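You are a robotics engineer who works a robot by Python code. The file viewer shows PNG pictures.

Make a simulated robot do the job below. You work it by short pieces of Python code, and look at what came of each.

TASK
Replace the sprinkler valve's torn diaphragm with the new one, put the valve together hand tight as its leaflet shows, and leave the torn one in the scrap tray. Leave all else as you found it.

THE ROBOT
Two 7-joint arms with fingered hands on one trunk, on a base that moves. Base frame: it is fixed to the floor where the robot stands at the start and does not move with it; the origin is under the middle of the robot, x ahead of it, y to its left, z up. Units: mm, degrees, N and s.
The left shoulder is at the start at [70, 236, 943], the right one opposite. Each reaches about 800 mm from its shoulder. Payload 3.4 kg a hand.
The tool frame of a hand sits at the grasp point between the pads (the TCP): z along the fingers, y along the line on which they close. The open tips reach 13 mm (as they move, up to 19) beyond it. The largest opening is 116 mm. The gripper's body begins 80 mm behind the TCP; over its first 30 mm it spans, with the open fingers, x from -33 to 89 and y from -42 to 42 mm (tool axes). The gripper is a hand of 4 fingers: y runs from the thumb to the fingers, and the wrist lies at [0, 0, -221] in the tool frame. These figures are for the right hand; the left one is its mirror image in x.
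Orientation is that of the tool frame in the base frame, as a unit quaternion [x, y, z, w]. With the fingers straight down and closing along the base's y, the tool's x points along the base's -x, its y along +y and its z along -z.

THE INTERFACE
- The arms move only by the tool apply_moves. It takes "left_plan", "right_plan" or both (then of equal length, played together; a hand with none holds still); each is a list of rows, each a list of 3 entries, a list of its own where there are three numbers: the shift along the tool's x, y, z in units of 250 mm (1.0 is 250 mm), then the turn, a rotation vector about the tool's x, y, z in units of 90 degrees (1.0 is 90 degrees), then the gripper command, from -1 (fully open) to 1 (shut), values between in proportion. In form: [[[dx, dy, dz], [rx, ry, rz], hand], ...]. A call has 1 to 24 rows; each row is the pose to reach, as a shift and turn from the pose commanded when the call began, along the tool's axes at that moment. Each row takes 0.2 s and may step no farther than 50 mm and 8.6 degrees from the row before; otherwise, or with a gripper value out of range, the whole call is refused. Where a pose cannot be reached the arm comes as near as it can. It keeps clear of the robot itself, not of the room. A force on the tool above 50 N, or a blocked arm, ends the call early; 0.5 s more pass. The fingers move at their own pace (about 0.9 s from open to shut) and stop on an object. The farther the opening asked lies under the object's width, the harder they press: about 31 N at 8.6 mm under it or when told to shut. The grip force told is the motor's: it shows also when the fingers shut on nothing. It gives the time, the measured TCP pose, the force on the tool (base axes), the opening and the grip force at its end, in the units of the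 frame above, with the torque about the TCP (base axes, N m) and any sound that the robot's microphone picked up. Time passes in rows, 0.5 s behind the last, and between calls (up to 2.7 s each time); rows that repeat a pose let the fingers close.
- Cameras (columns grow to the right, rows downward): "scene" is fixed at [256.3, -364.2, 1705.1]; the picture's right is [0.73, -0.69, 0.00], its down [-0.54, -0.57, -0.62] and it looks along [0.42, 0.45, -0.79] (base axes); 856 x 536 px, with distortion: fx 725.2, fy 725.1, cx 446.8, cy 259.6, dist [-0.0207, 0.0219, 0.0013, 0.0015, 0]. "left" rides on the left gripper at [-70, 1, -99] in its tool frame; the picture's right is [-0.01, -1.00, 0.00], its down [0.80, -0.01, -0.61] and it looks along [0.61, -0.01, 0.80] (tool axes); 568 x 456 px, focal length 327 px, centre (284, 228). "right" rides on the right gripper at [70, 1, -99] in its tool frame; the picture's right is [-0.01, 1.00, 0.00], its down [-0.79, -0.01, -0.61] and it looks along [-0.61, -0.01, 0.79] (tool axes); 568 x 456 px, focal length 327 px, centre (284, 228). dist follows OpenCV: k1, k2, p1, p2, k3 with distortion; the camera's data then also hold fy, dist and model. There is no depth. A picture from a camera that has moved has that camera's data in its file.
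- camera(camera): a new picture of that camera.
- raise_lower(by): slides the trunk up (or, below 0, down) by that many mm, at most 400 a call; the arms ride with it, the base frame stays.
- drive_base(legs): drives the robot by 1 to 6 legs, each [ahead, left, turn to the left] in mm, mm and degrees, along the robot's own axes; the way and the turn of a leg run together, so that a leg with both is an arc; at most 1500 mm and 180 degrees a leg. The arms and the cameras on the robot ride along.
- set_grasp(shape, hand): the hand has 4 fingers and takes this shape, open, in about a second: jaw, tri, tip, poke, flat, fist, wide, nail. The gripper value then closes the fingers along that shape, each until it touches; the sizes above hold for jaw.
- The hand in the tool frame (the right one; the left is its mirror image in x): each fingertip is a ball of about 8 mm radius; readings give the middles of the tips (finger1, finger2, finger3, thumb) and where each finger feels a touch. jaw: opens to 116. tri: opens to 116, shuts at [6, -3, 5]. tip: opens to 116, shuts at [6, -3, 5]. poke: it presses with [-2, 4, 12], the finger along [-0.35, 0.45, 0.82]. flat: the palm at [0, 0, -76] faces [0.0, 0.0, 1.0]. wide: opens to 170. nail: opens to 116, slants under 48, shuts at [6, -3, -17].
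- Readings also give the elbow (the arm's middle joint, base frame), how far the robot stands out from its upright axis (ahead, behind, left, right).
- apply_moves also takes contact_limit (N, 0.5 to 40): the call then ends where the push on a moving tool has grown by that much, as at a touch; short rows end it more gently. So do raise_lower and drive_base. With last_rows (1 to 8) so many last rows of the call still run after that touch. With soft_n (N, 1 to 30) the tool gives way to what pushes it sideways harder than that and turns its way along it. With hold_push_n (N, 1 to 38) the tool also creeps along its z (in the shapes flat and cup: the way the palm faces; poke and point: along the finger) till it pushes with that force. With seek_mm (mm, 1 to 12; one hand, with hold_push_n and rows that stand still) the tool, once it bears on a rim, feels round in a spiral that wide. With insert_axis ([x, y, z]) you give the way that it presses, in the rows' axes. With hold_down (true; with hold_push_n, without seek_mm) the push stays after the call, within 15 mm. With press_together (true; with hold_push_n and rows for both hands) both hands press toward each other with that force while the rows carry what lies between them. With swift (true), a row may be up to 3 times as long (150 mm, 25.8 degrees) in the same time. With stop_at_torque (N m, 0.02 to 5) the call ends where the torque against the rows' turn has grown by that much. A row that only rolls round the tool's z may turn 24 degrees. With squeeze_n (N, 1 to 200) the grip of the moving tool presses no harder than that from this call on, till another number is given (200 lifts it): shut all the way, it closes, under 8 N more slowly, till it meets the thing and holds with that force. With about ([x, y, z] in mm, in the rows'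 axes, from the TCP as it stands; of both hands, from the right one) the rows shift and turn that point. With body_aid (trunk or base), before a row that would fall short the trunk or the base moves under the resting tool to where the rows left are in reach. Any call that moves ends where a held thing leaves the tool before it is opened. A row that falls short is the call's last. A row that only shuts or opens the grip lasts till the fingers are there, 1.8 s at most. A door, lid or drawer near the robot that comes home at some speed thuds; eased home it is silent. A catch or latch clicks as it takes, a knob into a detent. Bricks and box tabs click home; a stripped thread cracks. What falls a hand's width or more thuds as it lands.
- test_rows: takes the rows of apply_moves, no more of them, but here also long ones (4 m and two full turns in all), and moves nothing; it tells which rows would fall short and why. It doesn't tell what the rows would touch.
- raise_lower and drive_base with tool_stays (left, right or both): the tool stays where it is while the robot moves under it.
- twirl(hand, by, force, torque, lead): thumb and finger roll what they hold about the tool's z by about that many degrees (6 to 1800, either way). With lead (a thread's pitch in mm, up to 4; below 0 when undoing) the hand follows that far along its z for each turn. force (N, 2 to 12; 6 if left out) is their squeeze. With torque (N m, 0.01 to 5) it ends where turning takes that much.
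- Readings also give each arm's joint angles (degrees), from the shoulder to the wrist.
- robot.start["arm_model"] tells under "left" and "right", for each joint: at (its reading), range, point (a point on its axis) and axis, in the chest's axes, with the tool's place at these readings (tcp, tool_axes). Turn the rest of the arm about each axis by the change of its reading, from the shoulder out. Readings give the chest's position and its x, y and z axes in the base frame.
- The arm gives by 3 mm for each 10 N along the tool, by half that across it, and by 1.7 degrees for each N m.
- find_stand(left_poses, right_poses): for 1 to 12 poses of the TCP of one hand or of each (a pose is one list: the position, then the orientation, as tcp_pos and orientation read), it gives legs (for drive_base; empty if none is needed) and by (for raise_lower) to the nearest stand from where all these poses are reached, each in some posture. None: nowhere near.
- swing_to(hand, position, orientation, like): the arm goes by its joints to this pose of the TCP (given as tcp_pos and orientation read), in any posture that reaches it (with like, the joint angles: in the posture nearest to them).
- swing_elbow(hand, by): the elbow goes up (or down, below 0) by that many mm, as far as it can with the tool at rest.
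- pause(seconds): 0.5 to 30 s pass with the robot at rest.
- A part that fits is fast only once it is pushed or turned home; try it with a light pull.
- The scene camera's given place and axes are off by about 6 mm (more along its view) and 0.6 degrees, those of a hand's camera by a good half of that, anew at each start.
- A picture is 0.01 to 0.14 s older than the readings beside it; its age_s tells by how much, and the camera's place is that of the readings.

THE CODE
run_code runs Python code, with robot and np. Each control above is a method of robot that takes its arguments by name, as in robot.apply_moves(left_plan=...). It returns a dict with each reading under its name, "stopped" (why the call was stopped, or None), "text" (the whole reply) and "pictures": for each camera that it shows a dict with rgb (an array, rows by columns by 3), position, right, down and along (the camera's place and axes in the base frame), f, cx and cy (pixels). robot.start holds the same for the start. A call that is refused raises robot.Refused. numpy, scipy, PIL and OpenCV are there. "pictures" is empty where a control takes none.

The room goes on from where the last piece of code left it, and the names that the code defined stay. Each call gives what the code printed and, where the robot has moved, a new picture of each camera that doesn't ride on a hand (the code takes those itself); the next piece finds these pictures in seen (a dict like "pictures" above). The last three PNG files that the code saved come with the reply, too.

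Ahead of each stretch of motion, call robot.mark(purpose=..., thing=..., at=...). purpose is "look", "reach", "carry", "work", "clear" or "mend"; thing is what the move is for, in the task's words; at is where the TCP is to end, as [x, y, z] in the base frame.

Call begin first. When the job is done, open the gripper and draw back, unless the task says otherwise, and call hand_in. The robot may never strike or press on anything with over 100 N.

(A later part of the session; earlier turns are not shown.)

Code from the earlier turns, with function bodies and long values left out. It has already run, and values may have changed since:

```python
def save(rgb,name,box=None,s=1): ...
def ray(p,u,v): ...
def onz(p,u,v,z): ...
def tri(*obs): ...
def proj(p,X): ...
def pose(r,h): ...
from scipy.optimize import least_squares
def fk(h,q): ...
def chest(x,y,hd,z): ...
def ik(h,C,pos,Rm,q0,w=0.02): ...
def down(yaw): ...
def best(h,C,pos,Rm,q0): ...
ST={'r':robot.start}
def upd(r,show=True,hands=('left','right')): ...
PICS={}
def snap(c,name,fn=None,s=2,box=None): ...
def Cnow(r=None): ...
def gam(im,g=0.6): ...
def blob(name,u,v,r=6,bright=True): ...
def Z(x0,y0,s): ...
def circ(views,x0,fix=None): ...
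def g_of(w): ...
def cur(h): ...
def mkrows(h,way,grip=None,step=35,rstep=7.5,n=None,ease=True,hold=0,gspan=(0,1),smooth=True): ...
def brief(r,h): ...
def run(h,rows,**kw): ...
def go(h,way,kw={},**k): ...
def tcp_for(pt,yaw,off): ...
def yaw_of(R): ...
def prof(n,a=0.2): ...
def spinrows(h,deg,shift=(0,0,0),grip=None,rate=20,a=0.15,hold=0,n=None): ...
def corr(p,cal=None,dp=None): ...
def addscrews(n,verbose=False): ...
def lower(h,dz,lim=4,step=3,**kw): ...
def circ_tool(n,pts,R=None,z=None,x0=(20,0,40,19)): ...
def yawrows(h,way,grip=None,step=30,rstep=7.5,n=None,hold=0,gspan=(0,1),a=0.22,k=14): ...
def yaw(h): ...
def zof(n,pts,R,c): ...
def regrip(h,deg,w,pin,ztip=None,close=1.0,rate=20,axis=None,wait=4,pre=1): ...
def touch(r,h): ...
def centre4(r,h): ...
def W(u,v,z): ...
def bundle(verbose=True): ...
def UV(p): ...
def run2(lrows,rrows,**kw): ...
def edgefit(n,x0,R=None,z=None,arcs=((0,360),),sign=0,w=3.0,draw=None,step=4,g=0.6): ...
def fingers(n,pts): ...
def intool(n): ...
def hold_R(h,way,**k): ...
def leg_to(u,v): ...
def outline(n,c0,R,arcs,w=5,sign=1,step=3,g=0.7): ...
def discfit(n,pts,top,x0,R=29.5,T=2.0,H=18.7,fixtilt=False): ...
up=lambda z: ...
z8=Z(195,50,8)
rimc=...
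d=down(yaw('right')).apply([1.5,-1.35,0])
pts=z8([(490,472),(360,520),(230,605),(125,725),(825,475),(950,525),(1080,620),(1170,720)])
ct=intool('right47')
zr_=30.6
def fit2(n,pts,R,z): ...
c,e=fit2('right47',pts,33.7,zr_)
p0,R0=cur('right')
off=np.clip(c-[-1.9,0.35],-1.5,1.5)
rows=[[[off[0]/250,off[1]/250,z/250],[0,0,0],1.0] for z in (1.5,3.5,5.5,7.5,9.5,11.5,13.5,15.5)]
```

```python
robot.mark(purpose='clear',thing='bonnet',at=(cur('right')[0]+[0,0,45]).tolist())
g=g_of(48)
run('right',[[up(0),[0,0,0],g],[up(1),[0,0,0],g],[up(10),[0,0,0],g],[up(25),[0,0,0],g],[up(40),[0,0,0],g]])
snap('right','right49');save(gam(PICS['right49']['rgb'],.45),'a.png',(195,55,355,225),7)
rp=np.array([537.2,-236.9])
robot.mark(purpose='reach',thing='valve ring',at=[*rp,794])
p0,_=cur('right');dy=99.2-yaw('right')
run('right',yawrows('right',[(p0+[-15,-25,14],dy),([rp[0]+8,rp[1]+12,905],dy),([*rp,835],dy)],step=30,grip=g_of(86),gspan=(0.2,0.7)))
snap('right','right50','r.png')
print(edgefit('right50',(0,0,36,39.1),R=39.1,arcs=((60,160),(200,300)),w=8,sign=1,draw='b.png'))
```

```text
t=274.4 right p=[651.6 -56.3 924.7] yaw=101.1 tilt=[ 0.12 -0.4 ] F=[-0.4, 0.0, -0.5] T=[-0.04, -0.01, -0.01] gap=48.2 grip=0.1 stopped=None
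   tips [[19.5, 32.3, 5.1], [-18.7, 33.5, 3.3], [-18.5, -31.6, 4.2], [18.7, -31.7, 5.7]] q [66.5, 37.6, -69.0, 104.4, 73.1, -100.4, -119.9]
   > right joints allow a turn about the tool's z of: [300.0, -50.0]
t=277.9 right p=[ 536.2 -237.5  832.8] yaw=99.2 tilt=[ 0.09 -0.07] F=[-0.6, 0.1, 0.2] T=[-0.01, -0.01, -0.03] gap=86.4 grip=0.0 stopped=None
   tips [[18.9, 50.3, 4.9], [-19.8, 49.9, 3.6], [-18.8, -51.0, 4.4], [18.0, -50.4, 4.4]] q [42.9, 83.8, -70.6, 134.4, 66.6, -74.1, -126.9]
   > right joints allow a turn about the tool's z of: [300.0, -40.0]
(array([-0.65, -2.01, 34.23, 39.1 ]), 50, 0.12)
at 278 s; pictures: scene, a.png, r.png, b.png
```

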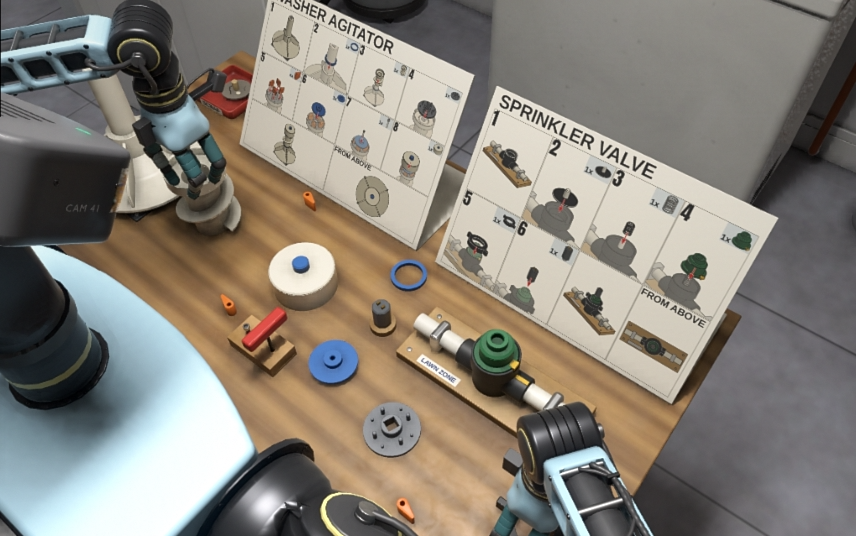

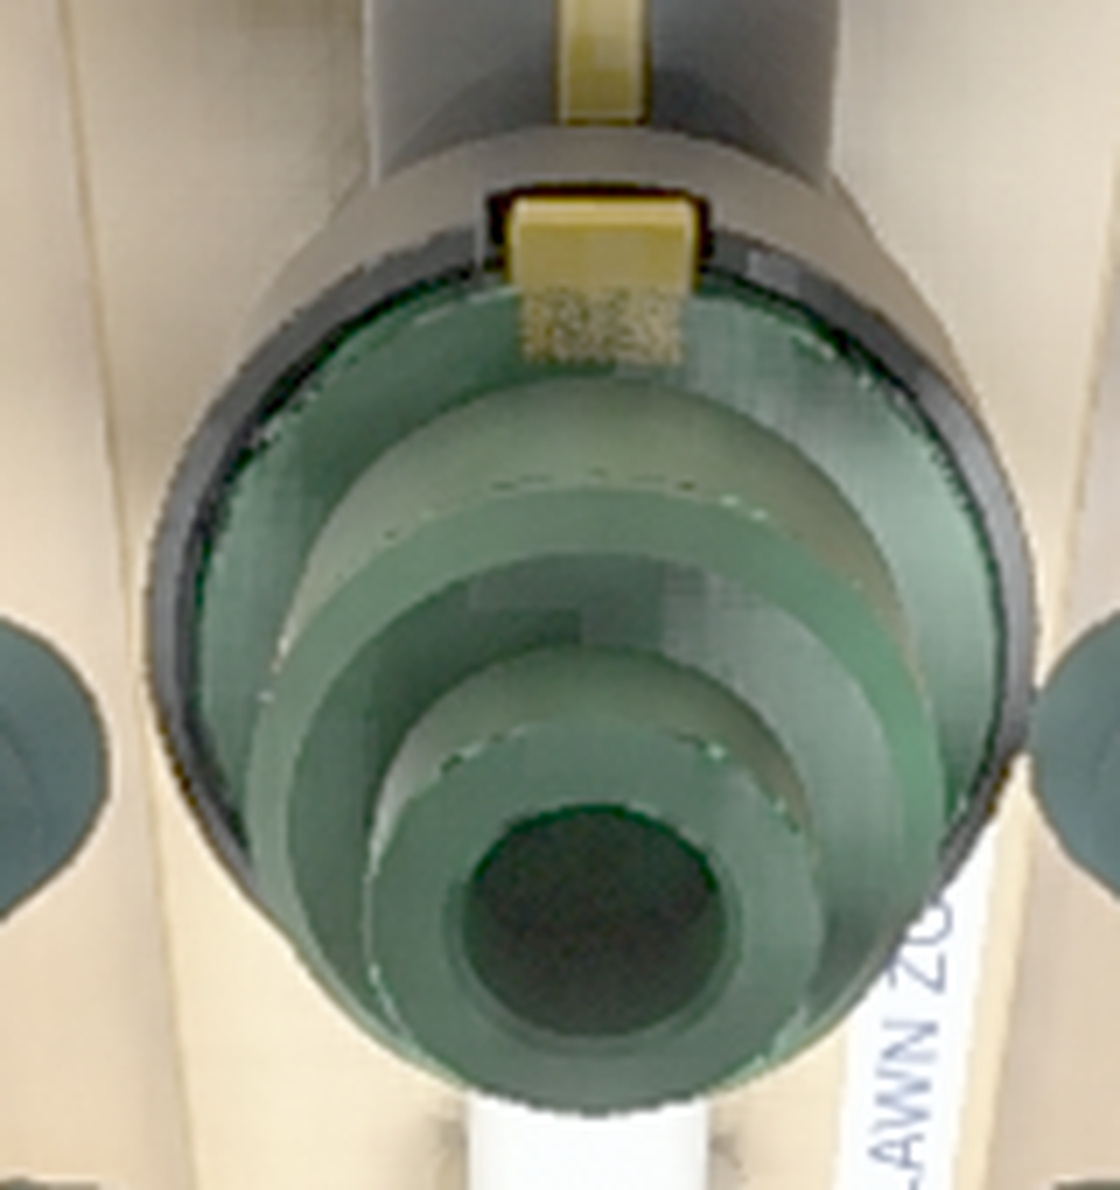

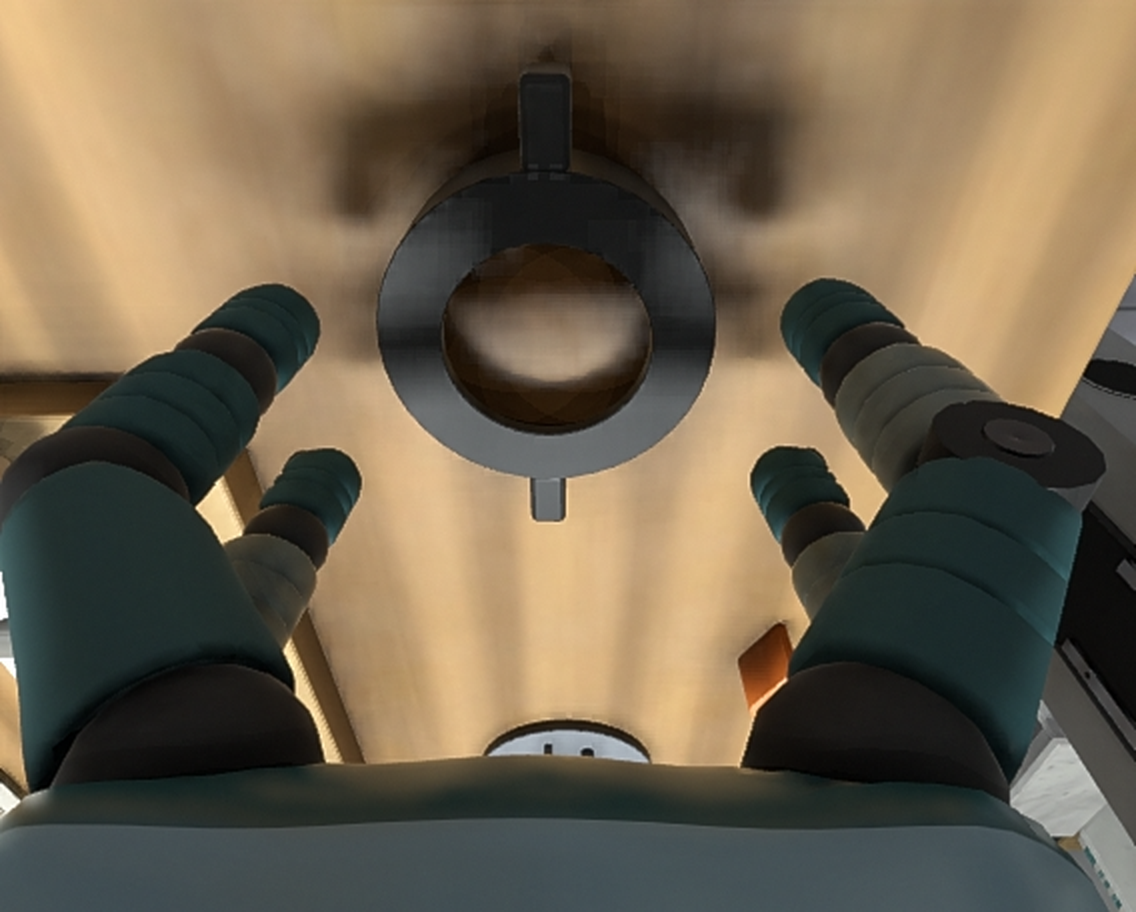

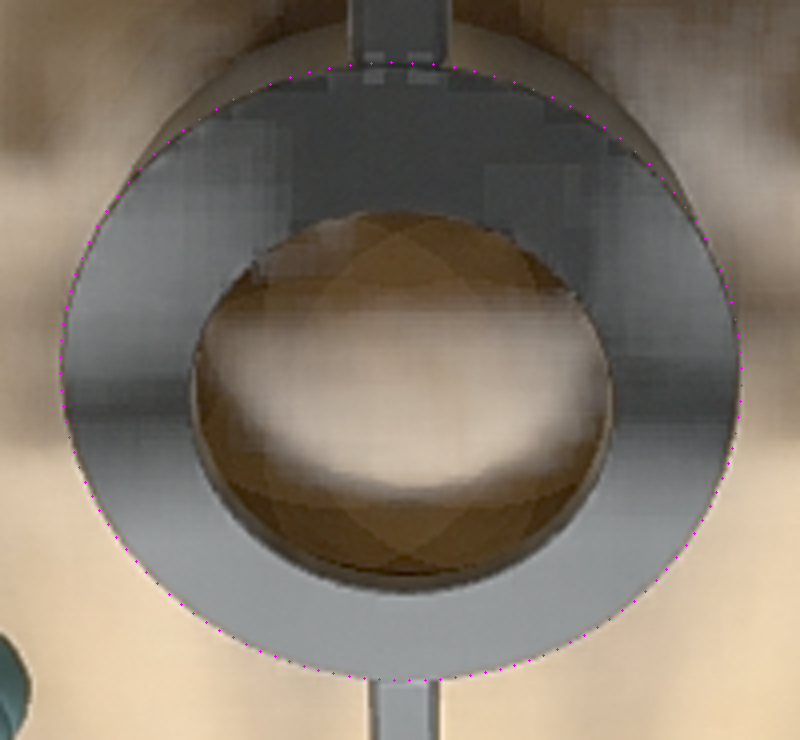

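```python
p0,R0=cur('right');d=down(yaw('right')).apply([-0.6,-1.9,0])
rows=yawrows('right',[(p0+d+[0,0,-18],0),(p0+d+[0,0,-38],0)],grip=g_of(78),step=13)
rows+=[[rows[-1][0],rows[-1][1],1.0]]*6
r=run('right',rows,squeeze_n=200)
if centre4(r,'right'):
    V=np.array([650.6,-56.6])
    robot.mark(purpose='carry',thing='valve ring',at=[*V,875])
    p0,_=cur('right');dy=104-yaw('right')
    run('right',yawrows('right',[(p0+[0,0,70],0),(p0+[25,40,145],dy*.5),([*V,945],dy),([*V,918],dy)],step=28))
    snap('right','right51','r.png')
    print('ring',edgefit('right51',(0,0,-3.5,39.1),R=39.1,arcs=((15,55),(305,345),(80,100),(260,280),(135,165),(195,225)),w=6,draw='b.png'))
    print('boss',edgefit('right51',(0,0,17.5,14.3),R=14.3,w=5,draw='a.png'))
```

```text
t=280.7 right p=[ 537.1 -236.3  795.7] yaw=99.2 tilt=[-0.35  0.3 ] F=[0.4, 0.2, 0.2] T=[-0.03, -0.01, 0.0] gap=61.4 grip=31.7 stopped=None
   tips [[19.5, 41.3, 4.6], [-19.6, 39.5, 4.6], [-18.6, -37.7, 5.0], [20.0, -38.6, 4.1]] q [39.6, 79.8, -73.1, 129.3, 62.1, -70.5, -127.0]
   > left_mean force: [0.03, 0.18, -0.1]
   > right_mean force: [-0.03, -0.01, 0.09]
   > right_touch: [[16.9, 36.2, 5.1], [-17.3, 35.4, 5.0], [-16.8, -34.7, 5.7], [17.8, -35.3, 3.4]]
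   > right joints allow a turn about the tool's z of: [300.0, -40.0]
t=284.7 right p=[651.2 -55.7 918.4] yaw=103.8 tilt=[ 0.41 -0.03] F=[-0.5, 0.1, -0.2] T=[0.04, -0.03, 0.0] gap=61.1 grip=30.9 stopped=None
   tips [[19.9, 40.0, 5.0], [-19.6, 39.5, 4.6], [-18.6, -37.7, 5.0], [18.7, -38.9, 4.0]] q [65.2, 37.5, -68.5, 104.5, 71.9, -99.9, -122.8]
   > right_touch: [[17.4, 35.9, 4.9], [-16.2, 34.7, 5.1], [-17.6, -34.4, 5.0], [16.3, -34.8, 4.1]]
   > right joints allow a turn about the tool's z of: [300.0, -50.0]
ring (array([ 0.93,  0.58, -2.74, 39.1 ]), 46, 0.14)
boss (array([-0.48,  2.08, 17.73, 14.3 ]), 90, 0.1)
at 285 s; pictures: scene, r.png, b.png, a.png
```

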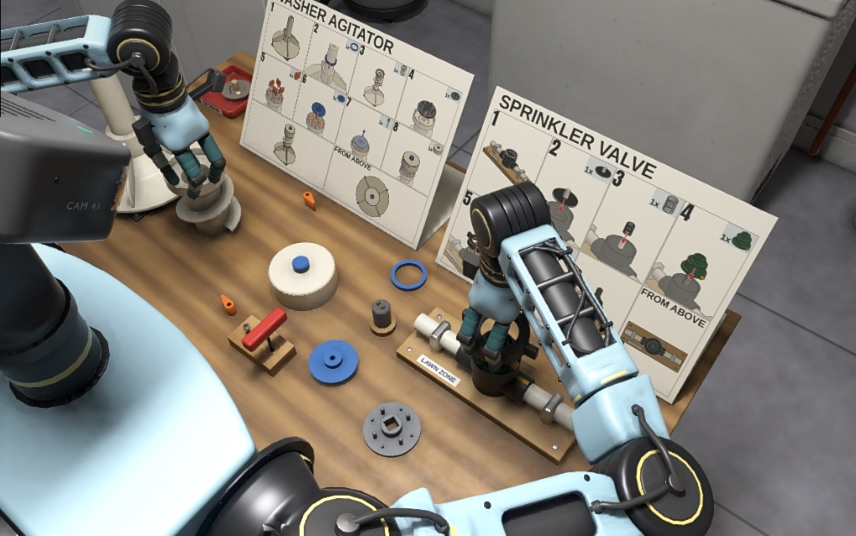

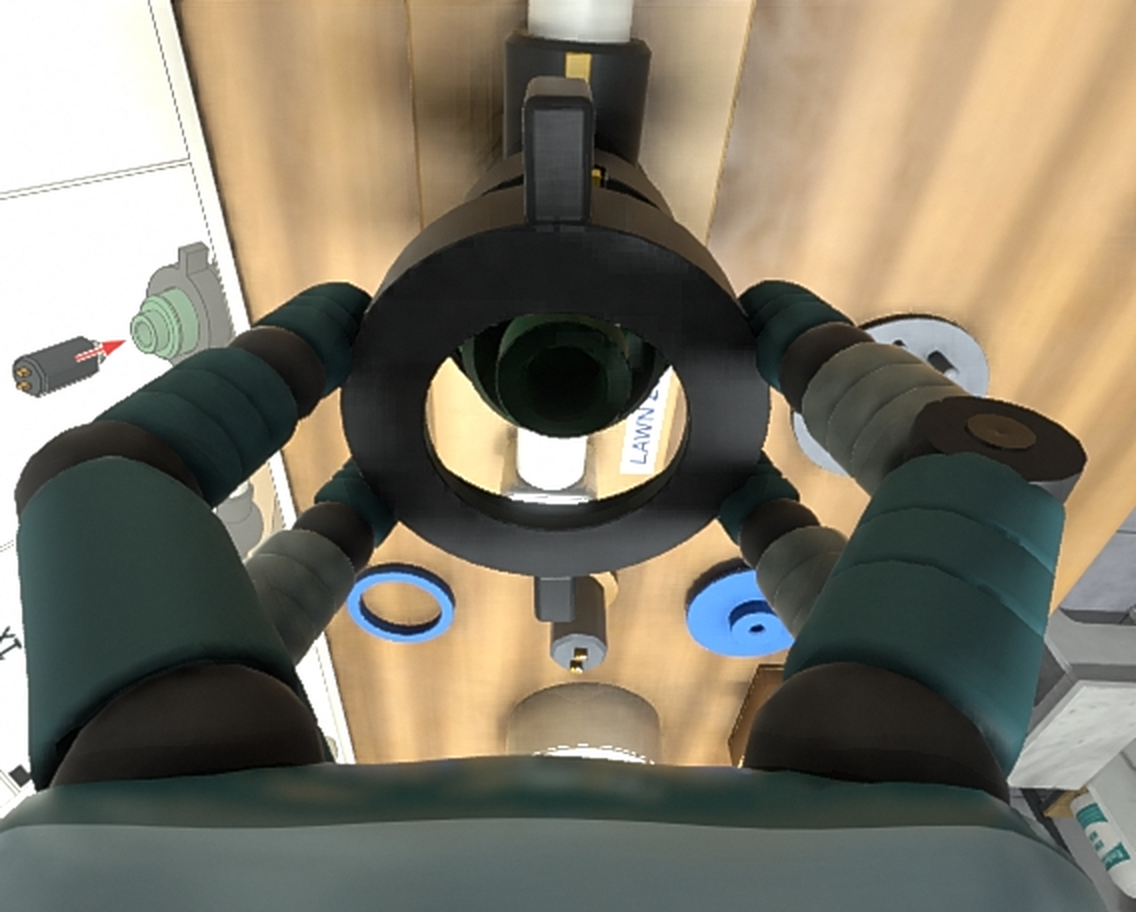

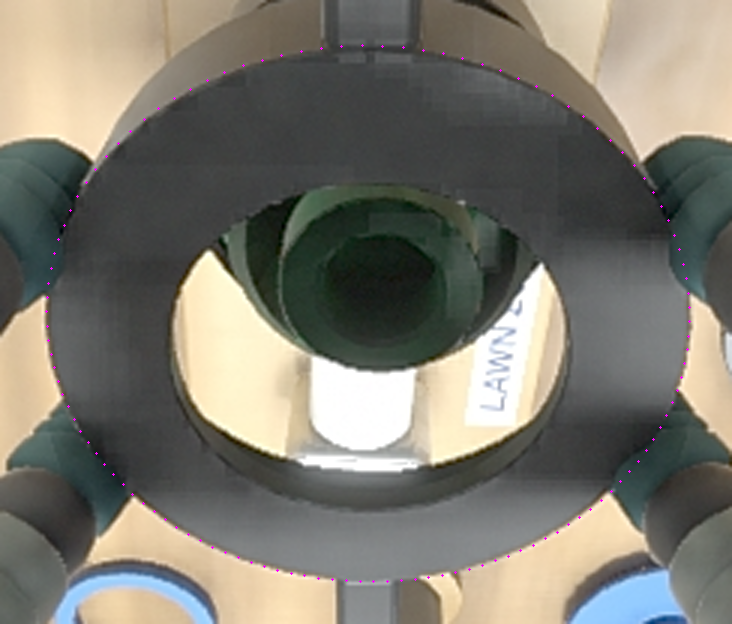

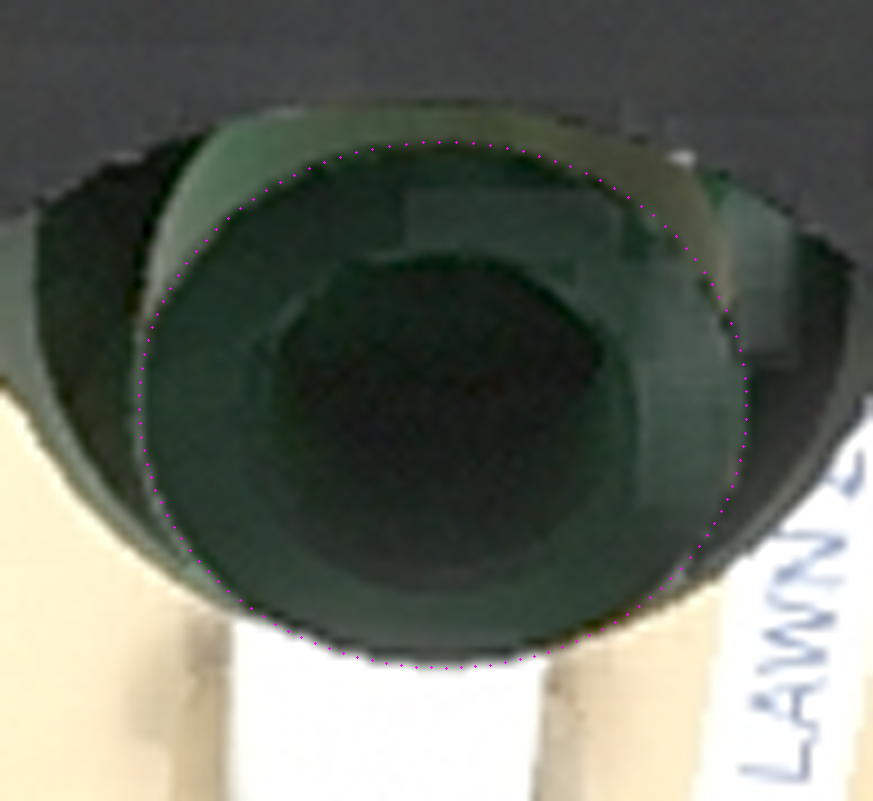

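```python
p0,R0=cur('right');d=down(yaw('right')).apply([-1.3,1.45,0])
rows=yawrows('right',[(p0+d+[0,0,-10],0),(p0+d+[0,0,-26],0)],step=7)
r=run('right',rows,contact_limit=5)
snap('right','right52','r.png')
print('ring',edgefit('right52',(0.9,0.6,-2.7,39.1),R=39.1,arcs=((15,55),(305,345),(80,100),(260,280),(135,165),(195,225)),w=4))
print('boss',edgefit('right52',(0.9,0.6,-8.3,14.3),R=14.3,w=5,draw='a.png'))
```

```text
t=286.5 right p=[649.4 -54.7 892.5] yaw=103.8 tilt=[-0.11  0.23] F=[-0.8, 0.1, -1.3] T=[0.0, 0.03, 0.0] gap=61.1 grip=30.8 stopped=None
   tips [[19.9, 40.0, 5.0], [-19.6, 39.5, 4.6], [-18.6, -37.7, 5.0], [18.7, -38.9, 4.0]] q [62.8, 37.5, -70.0, 103.4, 69.9, -96.9, -123.6]
   > right_touch: [[16.4, 35.3, 4.4], [-16.7, 34.8, 5.2], [-17.4, -33.6, 4.8], [17.1, -35.3, 4.0]]
   > right joints allow a turn about the tool's z of: [300.0, -50.0]
ring (array([ 0.91,  0.56, -2.64, 39.1 ]), 46, 0.12)
boss (array([ 1.51,  0.38, -9.72, 14.3 ]), 90, 0.14)
at 286 s; pictures: scene, r.png, a.png
```

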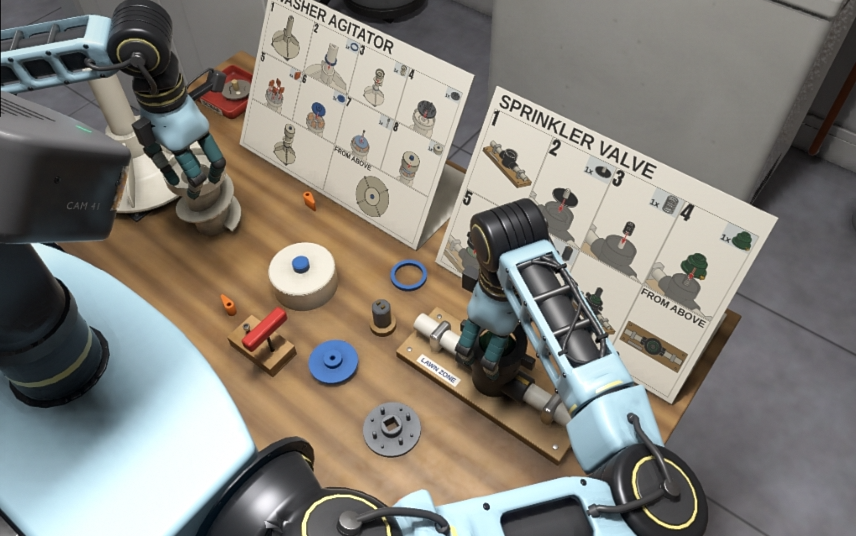

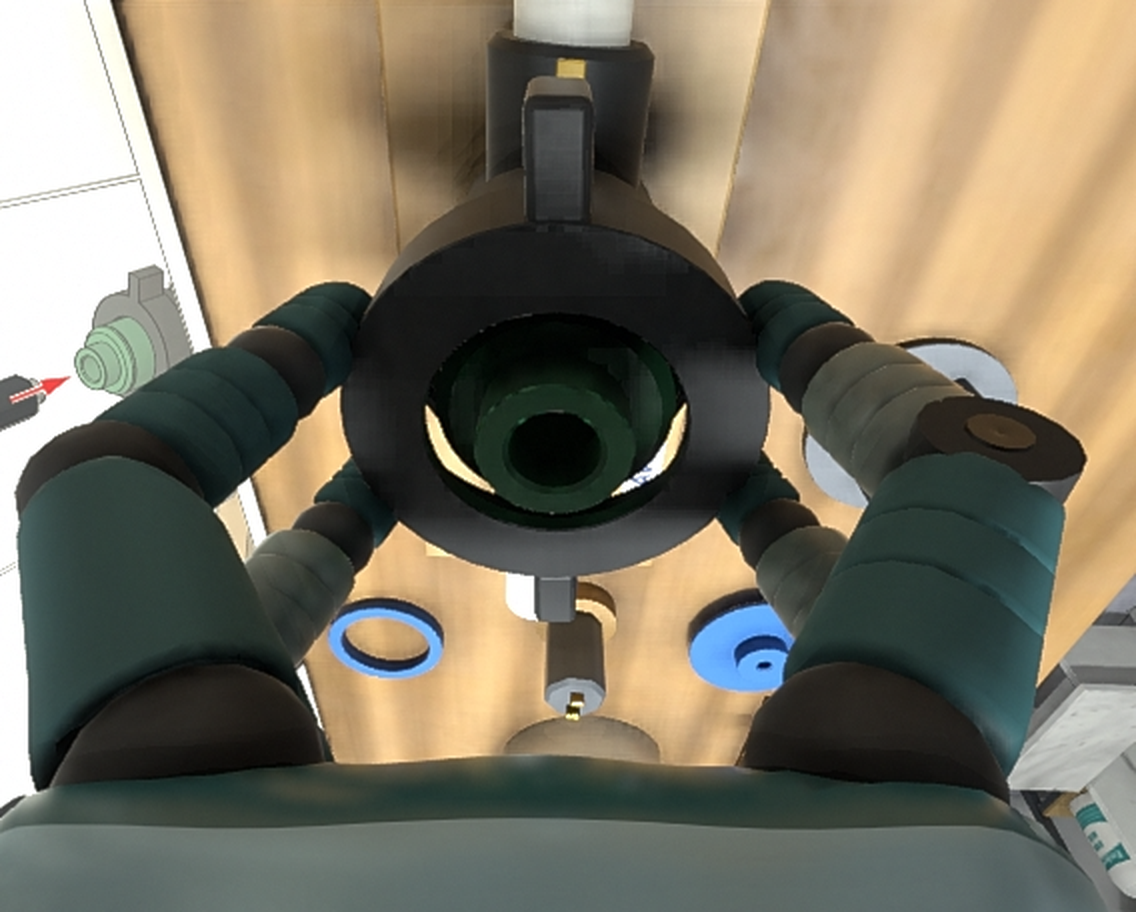

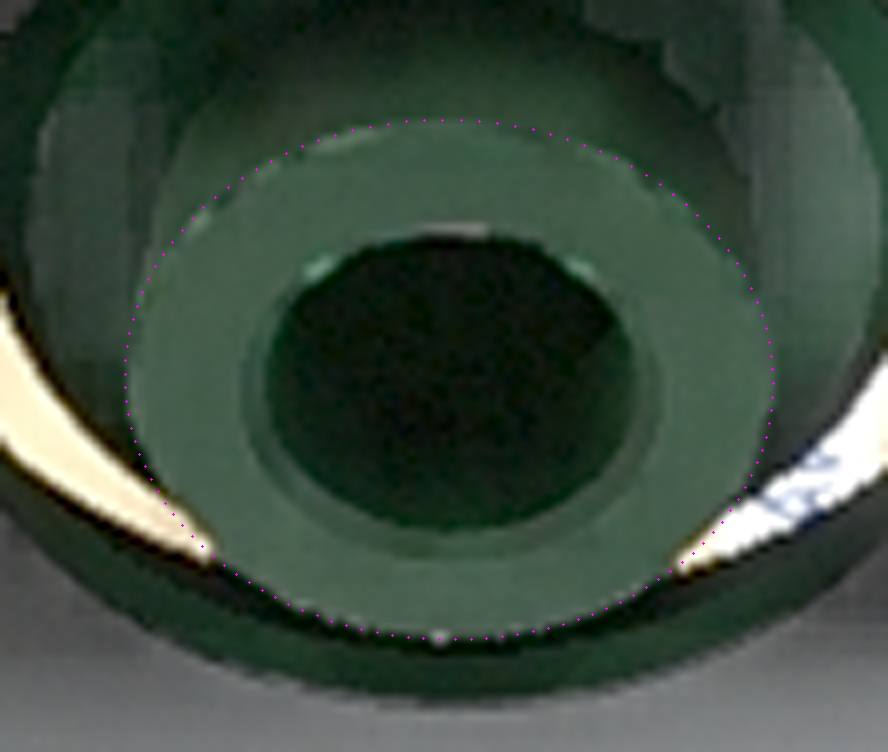

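```python
RARC=((15,55),(305,345),(80,100),(260,280))
def depth(n,rz,bz,draw=None,x=0.5,y=0.5):
    a=edgefit(n,(x,y,rz,39.1),R=39.1,arcs=RARC,w=5);b=edgefit(n,(a[0][0],a[0][1],bz,14.3),R=14.3,w=6,draw=draw)
    return a[0][:3],b[0][:3],round(a[0][2]-b[0][2],1)
for n,rz,bz,y in(('right18',-9.4,-40,2),('right20',-9,-37,2),('right22',-8.7,-34,.6),('right23',-7.7,-30,.6),('right24',-6.3,-25,-.6)): print(n,depth(n,rz,bz,None,0,y))
r=lower('right',-22,lim=4,step=2.5)
snap('right','right53','r.png')
print(depth('right53',-2.7,-9.7-(892.5-cur('right')[0][2]),'a.png'))
```

```text
right18 (array([-0.14,  2.2 , -9.26]), array([ -1.39,   1.92, -39.11]), np.float64(29.8))
right20 (array([-0.42,  2.23, -9.1 ]), array([ -1.56,   2.07, -36.96]), np.float64(27.9))
right22 (array([-0.26,  1.04, -8.42]), array([ -2.09,   0.87, -33.78]), np.float64(25.4))
right23 (array([-0.27,  0.97, -7.74]), array([ -2.37,   0.75, -30.12]), np.float64(22.4))
right24 (array([ 0.08, -0.36, -6.16]), array([ -0.97,  -0.78, -26.13]), np.float64(20.0))
t=288.7 right p=[649.4 -55.  875.9] yaw=103.8 tilt=[-0.2  0.3] F=[4.0, 0.0, -0.7] T=[0.04, 0.13, 0.04] gap=61.1 grip=31.1 stopped=stopped in row 9 (right hand): the force on the tool changed by as much as was asked; the commanded pose now lies on the row's line, as far along as the tool got
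   tips [[19.9, 40.0, 5.0], [-19.0, 37.5, 5.5], [-18.6, -37.7, 5.0], [18.7, -38.9, 4.0]] q [61.4, 37.4, -70.9, 102.5, 68.5, -95.2, -124.2]
   > right_touch: [[16.7, 36.2, 5.5], [-17.6, 33.0, 4.8], [-16.0, -33.6, 5.5], [17.6, -35.2, 3.7]]
   > right joints allow a turn about the tool's z of: [310.0, -50.0]
   > stopped in row 9 (right hand): the force on the tool changed by as much as was asked; the commanded pose now lies on the row's line, as far along as the tool got
(array([ 1.22,  0.2 , -3.32]), array([  0.56,   0.82, -24.86]), np.float64(21.5))
at 289 s; pictures: scene, r.png, a.png
```

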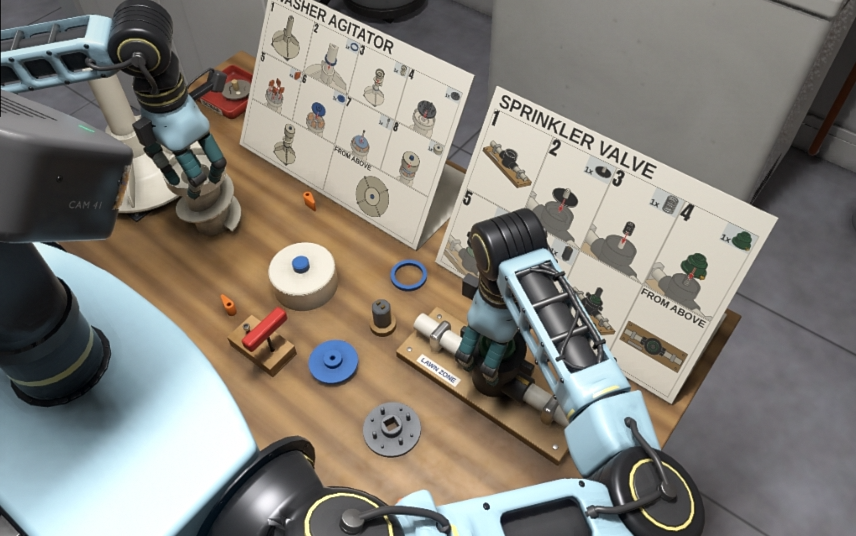

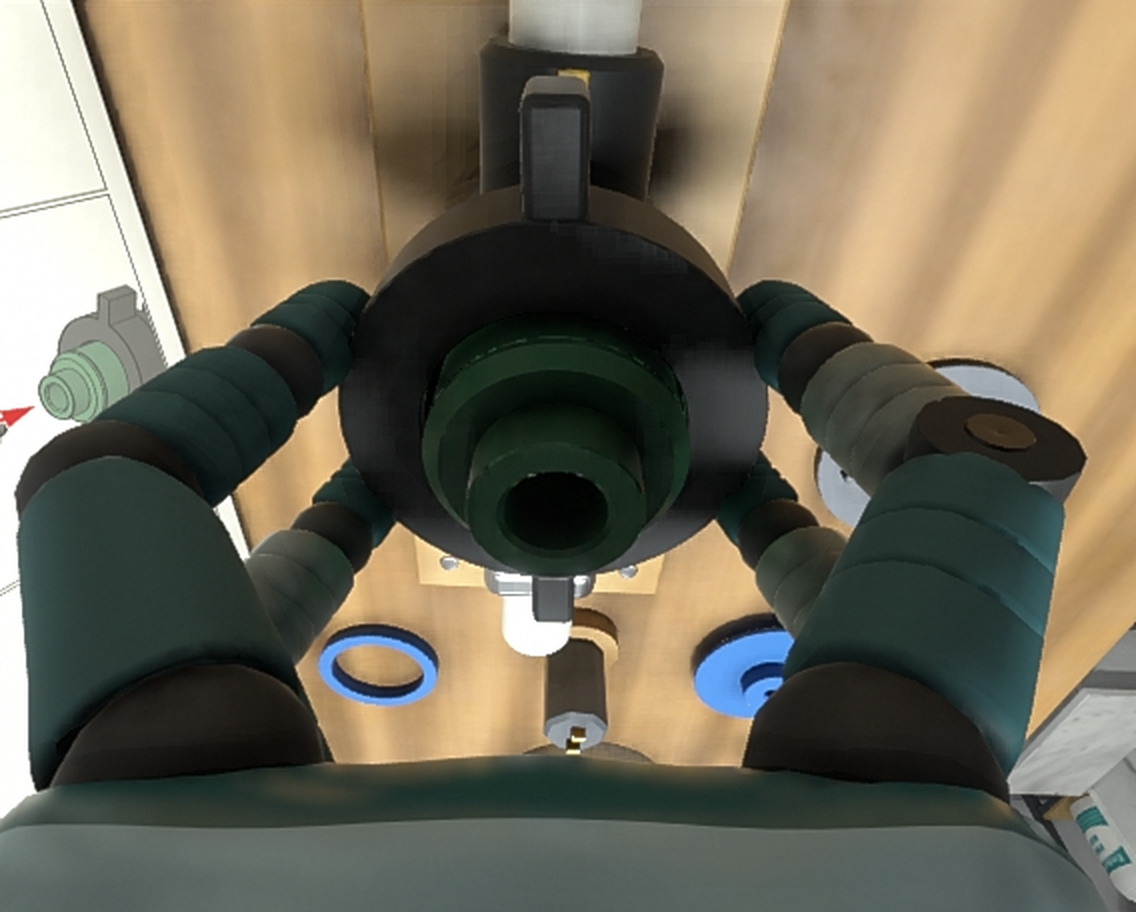

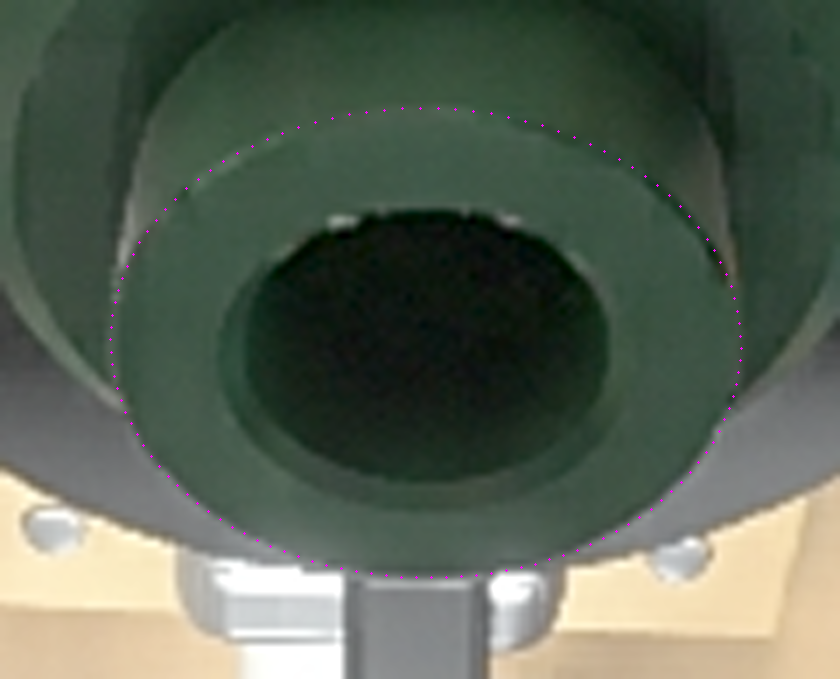

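```python
robot.mark(purpose='work',thing='valve ring',at=[*V,866])
AB=[0.6,0.4,4]
r=run('right',spinrows('right',135,shift=(0.7,0,0),rate=8.3,a=0.1),about=AB,hold_push_n=3,stop_at_torque=0.5)
RS=135
snap('right','right54','r.png')
print(depth('right54',-3.3,-26,None,1,0.3))
```

```text
t=293.1 right p=[650.3 -57.5 873.7] yaw=-31.0 tilt=[0.14 0.08] F=[6.2, -1.4, 1.9] T=[0.05, -0.17, 0.1] gap=60.8 grip=30.6 stopped=None
   tips [[19.9, 40.0, 5.0], [-18.8, 39.1, 4.8], [-18.6, -37.7, 5.0], [18.7, -38.9, 4.0]] q [47.9, 32.1, -54.5, 102.8, 56.9, -104.9, 5.2]
   > right_touch: [[16.8, 36.0, 4.8], [-17.1, 35.3, 4.2], [-17.4, -34.6, 4.5], [18.0, -34.9, 4.9]]
   > right joints allow a turn about the tool's z of: [170.0, -180.0]
(array([ 0.6 ,  0.32, -3.22]), array([  2.45,   0.11, -27.31]), np.float64(24.1))
at 293 s; pictures: scene, r.png
```

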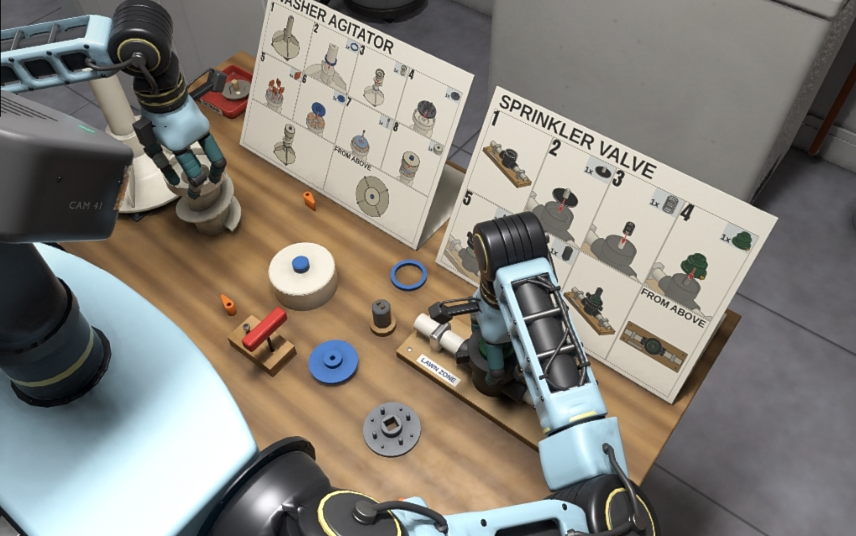

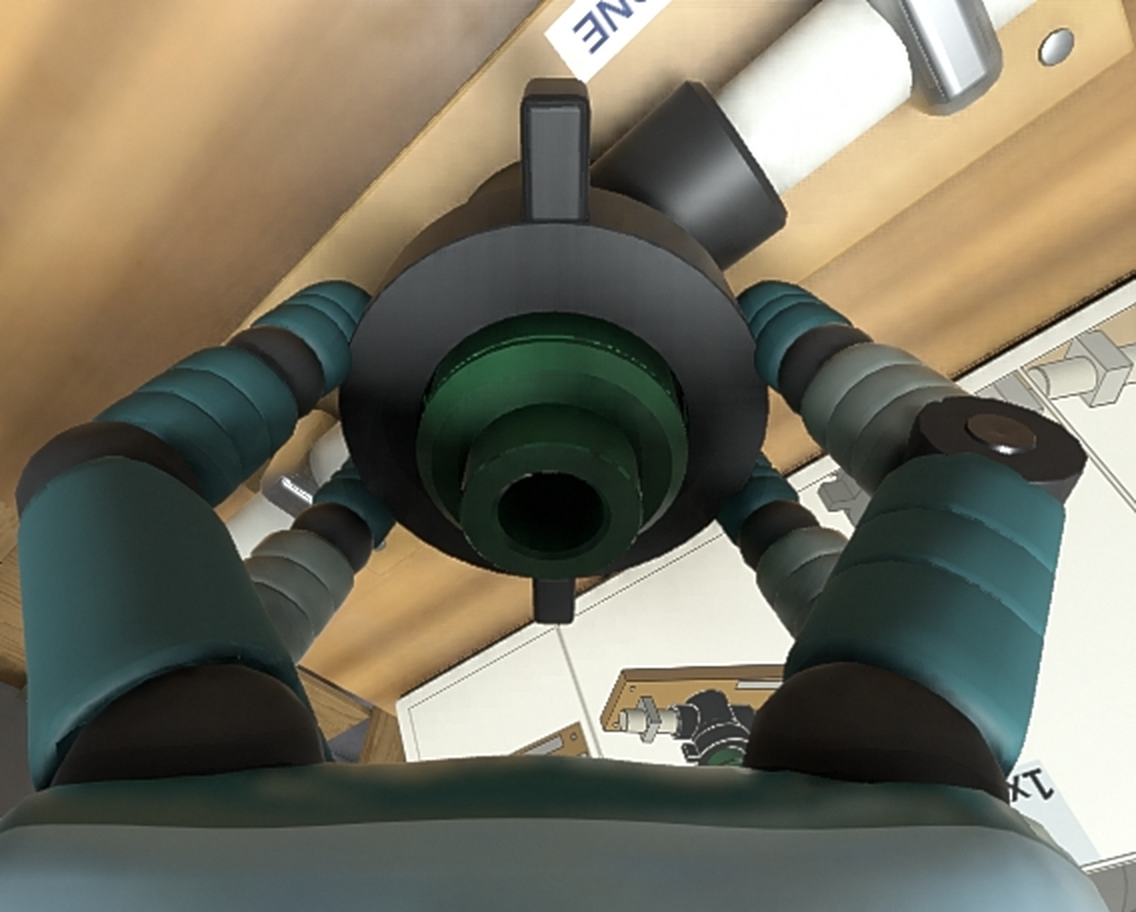

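```python
def ease(h,k=0.13):
    F=np.array(ST['r'][h+'_ft_force']);return np.clip([F[0]*k,F[1]*k,0],-1.2,1.2)
r=run('right',spinrows('right',135,shift=ease('right'),rate=8.3,a=0.1),about=AB,hold_push_n=3,stop_at_torque=0.5);RS+=135
snap('right','right55','r.png')
print(depth('right55',-3.3,-28,None,1,0.3))
```

```text
t=297.5 right p=[649.2 -57.5 872.4] yaw=-166.2 tilt=[-0.09 -0.24] F=[-0.9, -1.1, 1.7] T=[-0.14, 0.07, 0.09] gap=61.3 grip=31.0 stopped=None
   tips [[19.9, 40.0, 5.0], [-18.8, 39.1, 4.8], [-18.6, -37.7, 5.0], [18.7, -38.9, 4.0]] q [34.5, 20.0, -36.9, 102.4, 39.0, -116.5, 129.6]
   > right_touch: [[17.1, 36.1, 4.6], [-16.9, 34.9, 4.5], [-17.4, -34.3, 5.5], [17.4, -34.7, 3.9]]
   > right joints allow a turn about the tool's z of: [40.0, -320.0]
(array([ 1.01,  0.35, -3.19]), array([ -1.12,   0.09, -26.18]), np.float64(23.0))
at 298 s; pictures: scene, r.png
```

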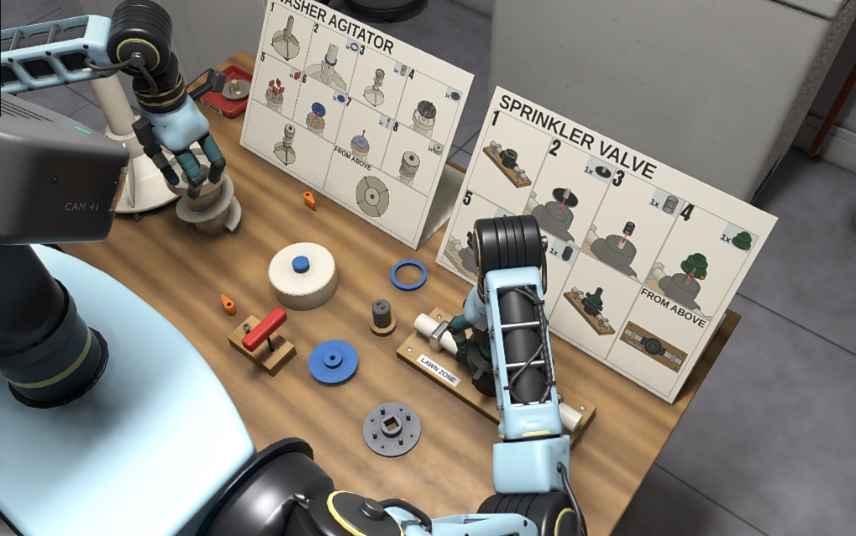

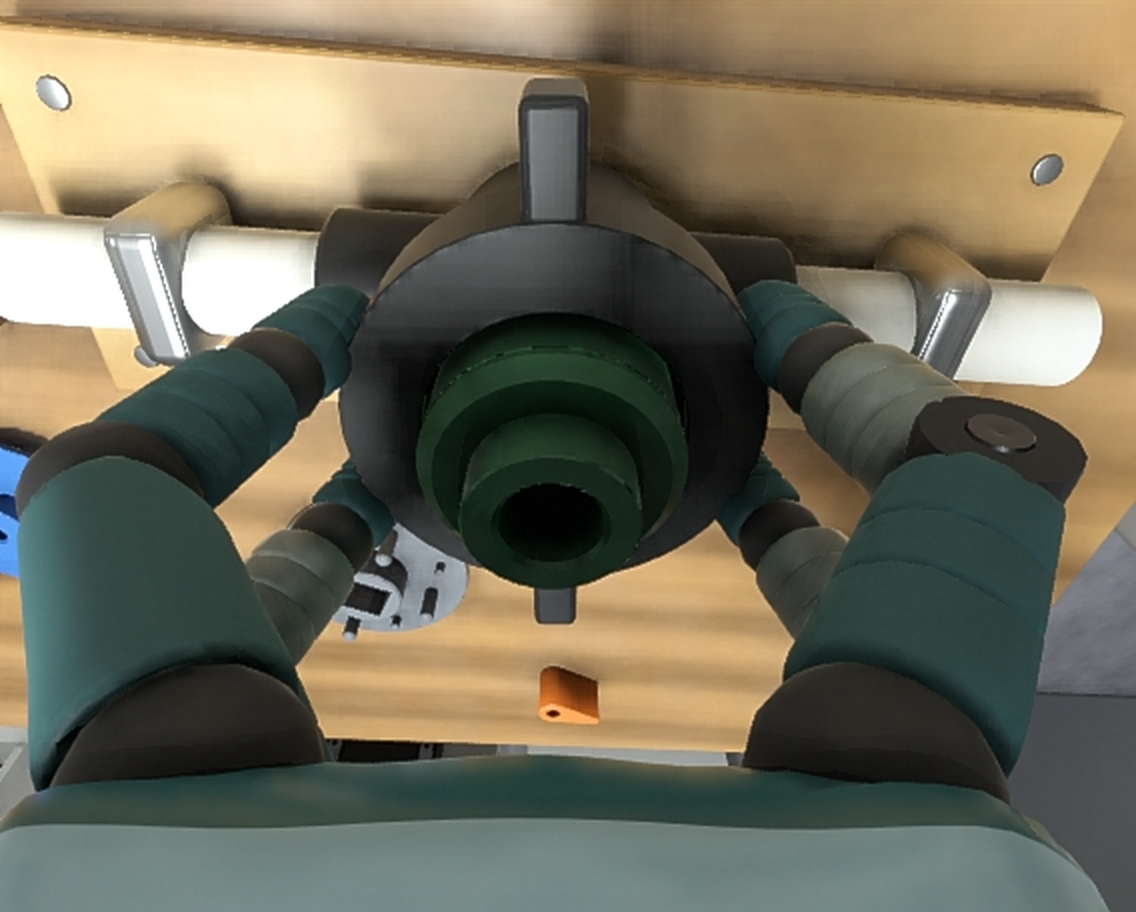

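```python
import inspect
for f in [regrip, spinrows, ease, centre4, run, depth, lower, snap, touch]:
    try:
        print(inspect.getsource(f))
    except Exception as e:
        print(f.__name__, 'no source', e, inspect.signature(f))
print(brief(ST['r']) if 'r' in ST else None)
print(ST['r']['text'])
```

```text
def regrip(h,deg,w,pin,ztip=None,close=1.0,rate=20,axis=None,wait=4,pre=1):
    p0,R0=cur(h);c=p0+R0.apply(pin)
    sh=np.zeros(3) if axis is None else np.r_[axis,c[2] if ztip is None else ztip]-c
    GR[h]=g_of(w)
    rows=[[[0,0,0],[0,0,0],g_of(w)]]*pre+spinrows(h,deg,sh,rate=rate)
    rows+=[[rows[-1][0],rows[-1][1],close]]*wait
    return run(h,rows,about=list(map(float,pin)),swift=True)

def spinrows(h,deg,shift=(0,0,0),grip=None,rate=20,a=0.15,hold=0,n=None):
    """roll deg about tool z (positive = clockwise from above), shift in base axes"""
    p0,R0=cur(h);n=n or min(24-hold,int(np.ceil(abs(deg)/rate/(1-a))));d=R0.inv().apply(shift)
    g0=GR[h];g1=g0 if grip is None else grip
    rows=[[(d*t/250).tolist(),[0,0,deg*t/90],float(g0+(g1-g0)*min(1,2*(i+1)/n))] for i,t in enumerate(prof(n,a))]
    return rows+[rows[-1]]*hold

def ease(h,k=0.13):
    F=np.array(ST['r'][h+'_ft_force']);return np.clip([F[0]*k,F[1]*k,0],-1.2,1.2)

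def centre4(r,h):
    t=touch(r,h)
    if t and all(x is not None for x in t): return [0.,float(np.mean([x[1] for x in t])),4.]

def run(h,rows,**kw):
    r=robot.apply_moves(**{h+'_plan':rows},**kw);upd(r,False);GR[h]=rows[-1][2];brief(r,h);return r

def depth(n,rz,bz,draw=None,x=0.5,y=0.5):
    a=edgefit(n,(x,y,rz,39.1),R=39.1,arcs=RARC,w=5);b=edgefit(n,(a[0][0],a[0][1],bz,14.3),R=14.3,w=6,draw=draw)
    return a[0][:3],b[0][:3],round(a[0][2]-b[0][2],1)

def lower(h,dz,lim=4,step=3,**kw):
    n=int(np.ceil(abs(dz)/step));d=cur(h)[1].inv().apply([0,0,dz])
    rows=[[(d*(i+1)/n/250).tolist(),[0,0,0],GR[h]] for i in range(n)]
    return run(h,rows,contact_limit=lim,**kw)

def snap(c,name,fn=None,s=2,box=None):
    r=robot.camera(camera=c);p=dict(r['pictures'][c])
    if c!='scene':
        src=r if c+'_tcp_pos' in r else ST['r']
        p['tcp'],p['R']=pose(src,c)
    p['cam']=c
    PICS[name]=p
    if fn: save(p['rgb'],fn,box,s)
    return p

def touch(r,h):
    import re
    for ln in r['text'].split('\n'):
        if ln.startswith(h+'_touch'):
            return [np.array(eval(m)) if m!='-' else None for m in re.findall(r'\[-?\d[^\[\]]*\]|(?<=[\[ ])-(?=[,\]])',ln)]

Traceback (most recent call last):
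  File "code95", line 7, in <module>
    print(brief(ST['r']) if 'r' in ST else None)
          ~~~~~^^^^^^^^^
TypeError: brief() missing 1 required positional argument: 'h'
at 298 s; pictures: none, as the robot has not moved
```

```python
print(ST['r']['text'])
p=snap('right','right56','r56.png',2)
p=snap('scene','scene56','s56.png',2)
```

```text
t: 297.5
left_tcp_pos: [485.9, 374.7, 1000.4]
left_orientation: [-0.082, 0.997, -0.001, -0.002]
left_ft_force: [-0.3, 0.4, -0.6]
left_wrist_torque: [-0.01, 0.0, 0.0]
left_finger_gap: 23.7
left_grip_force: 0.2
left_shape: jaw
left_fingertips: [[-19.2, 20.3, 4.6], [18.4, 19.8, 4.8], [18.6, -19.5, 5.3], [-19.4, -20.7, 5.3]]
left_joint angles: [106.2, 85.1, -98.8, 127.8, -84.3, 95.1, -47.1]
left_elbow: [216.1, 518.6, 1195.1]
right_tcp_pos: [649.2, -57.5, 872.4]
right_orientation: [0.993, 0.12, -0.001, 0.002]
right_ft_force: [-0.9, -1.1, 1.7]
right_wrist_torque: [-0.14, 0.07, 0.09]
right_finger_gap: 61.3
right_grip_force: 31.0
right_shape: jaw
right_fingertips: [[19.9, 40.0, 5.0], [-18.8, 39.1, 4.8], [-18.6, -37.7, 5.0], [18.7, -38.9, 4.0]]
right_touch: [[17.1, 36.1, 4.6], [-16.9, 34.9, 4.5], [-17.4, -34.3, 5.5], [17.4, -34.7, 3.9]]
right_joint angles: [34.5, 20.0, -36.9, 102.4, 39.0, -116.5, 129.6]
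right_elbow: [467.3, -272.2, 982.5]
right joints allow a turn about the tool's z of: [40.0, -320.0]
trunk travel left (down, up): [-690.0, 250.0]
robot x, y, heading: [180.2, -2.1, 9.3]
stands out: [550.0, 263.0, 572.0, 383.0]
chest position: [180.6, -1.0, 1183.4]
chest axes: [[0.9868, 0.1618, -0.0018], [-0.1618, 0.9868, -0.0008], [0.0017, 0.001, 1.0]]
at 298 s; pictures: r56.png, s56.png
```

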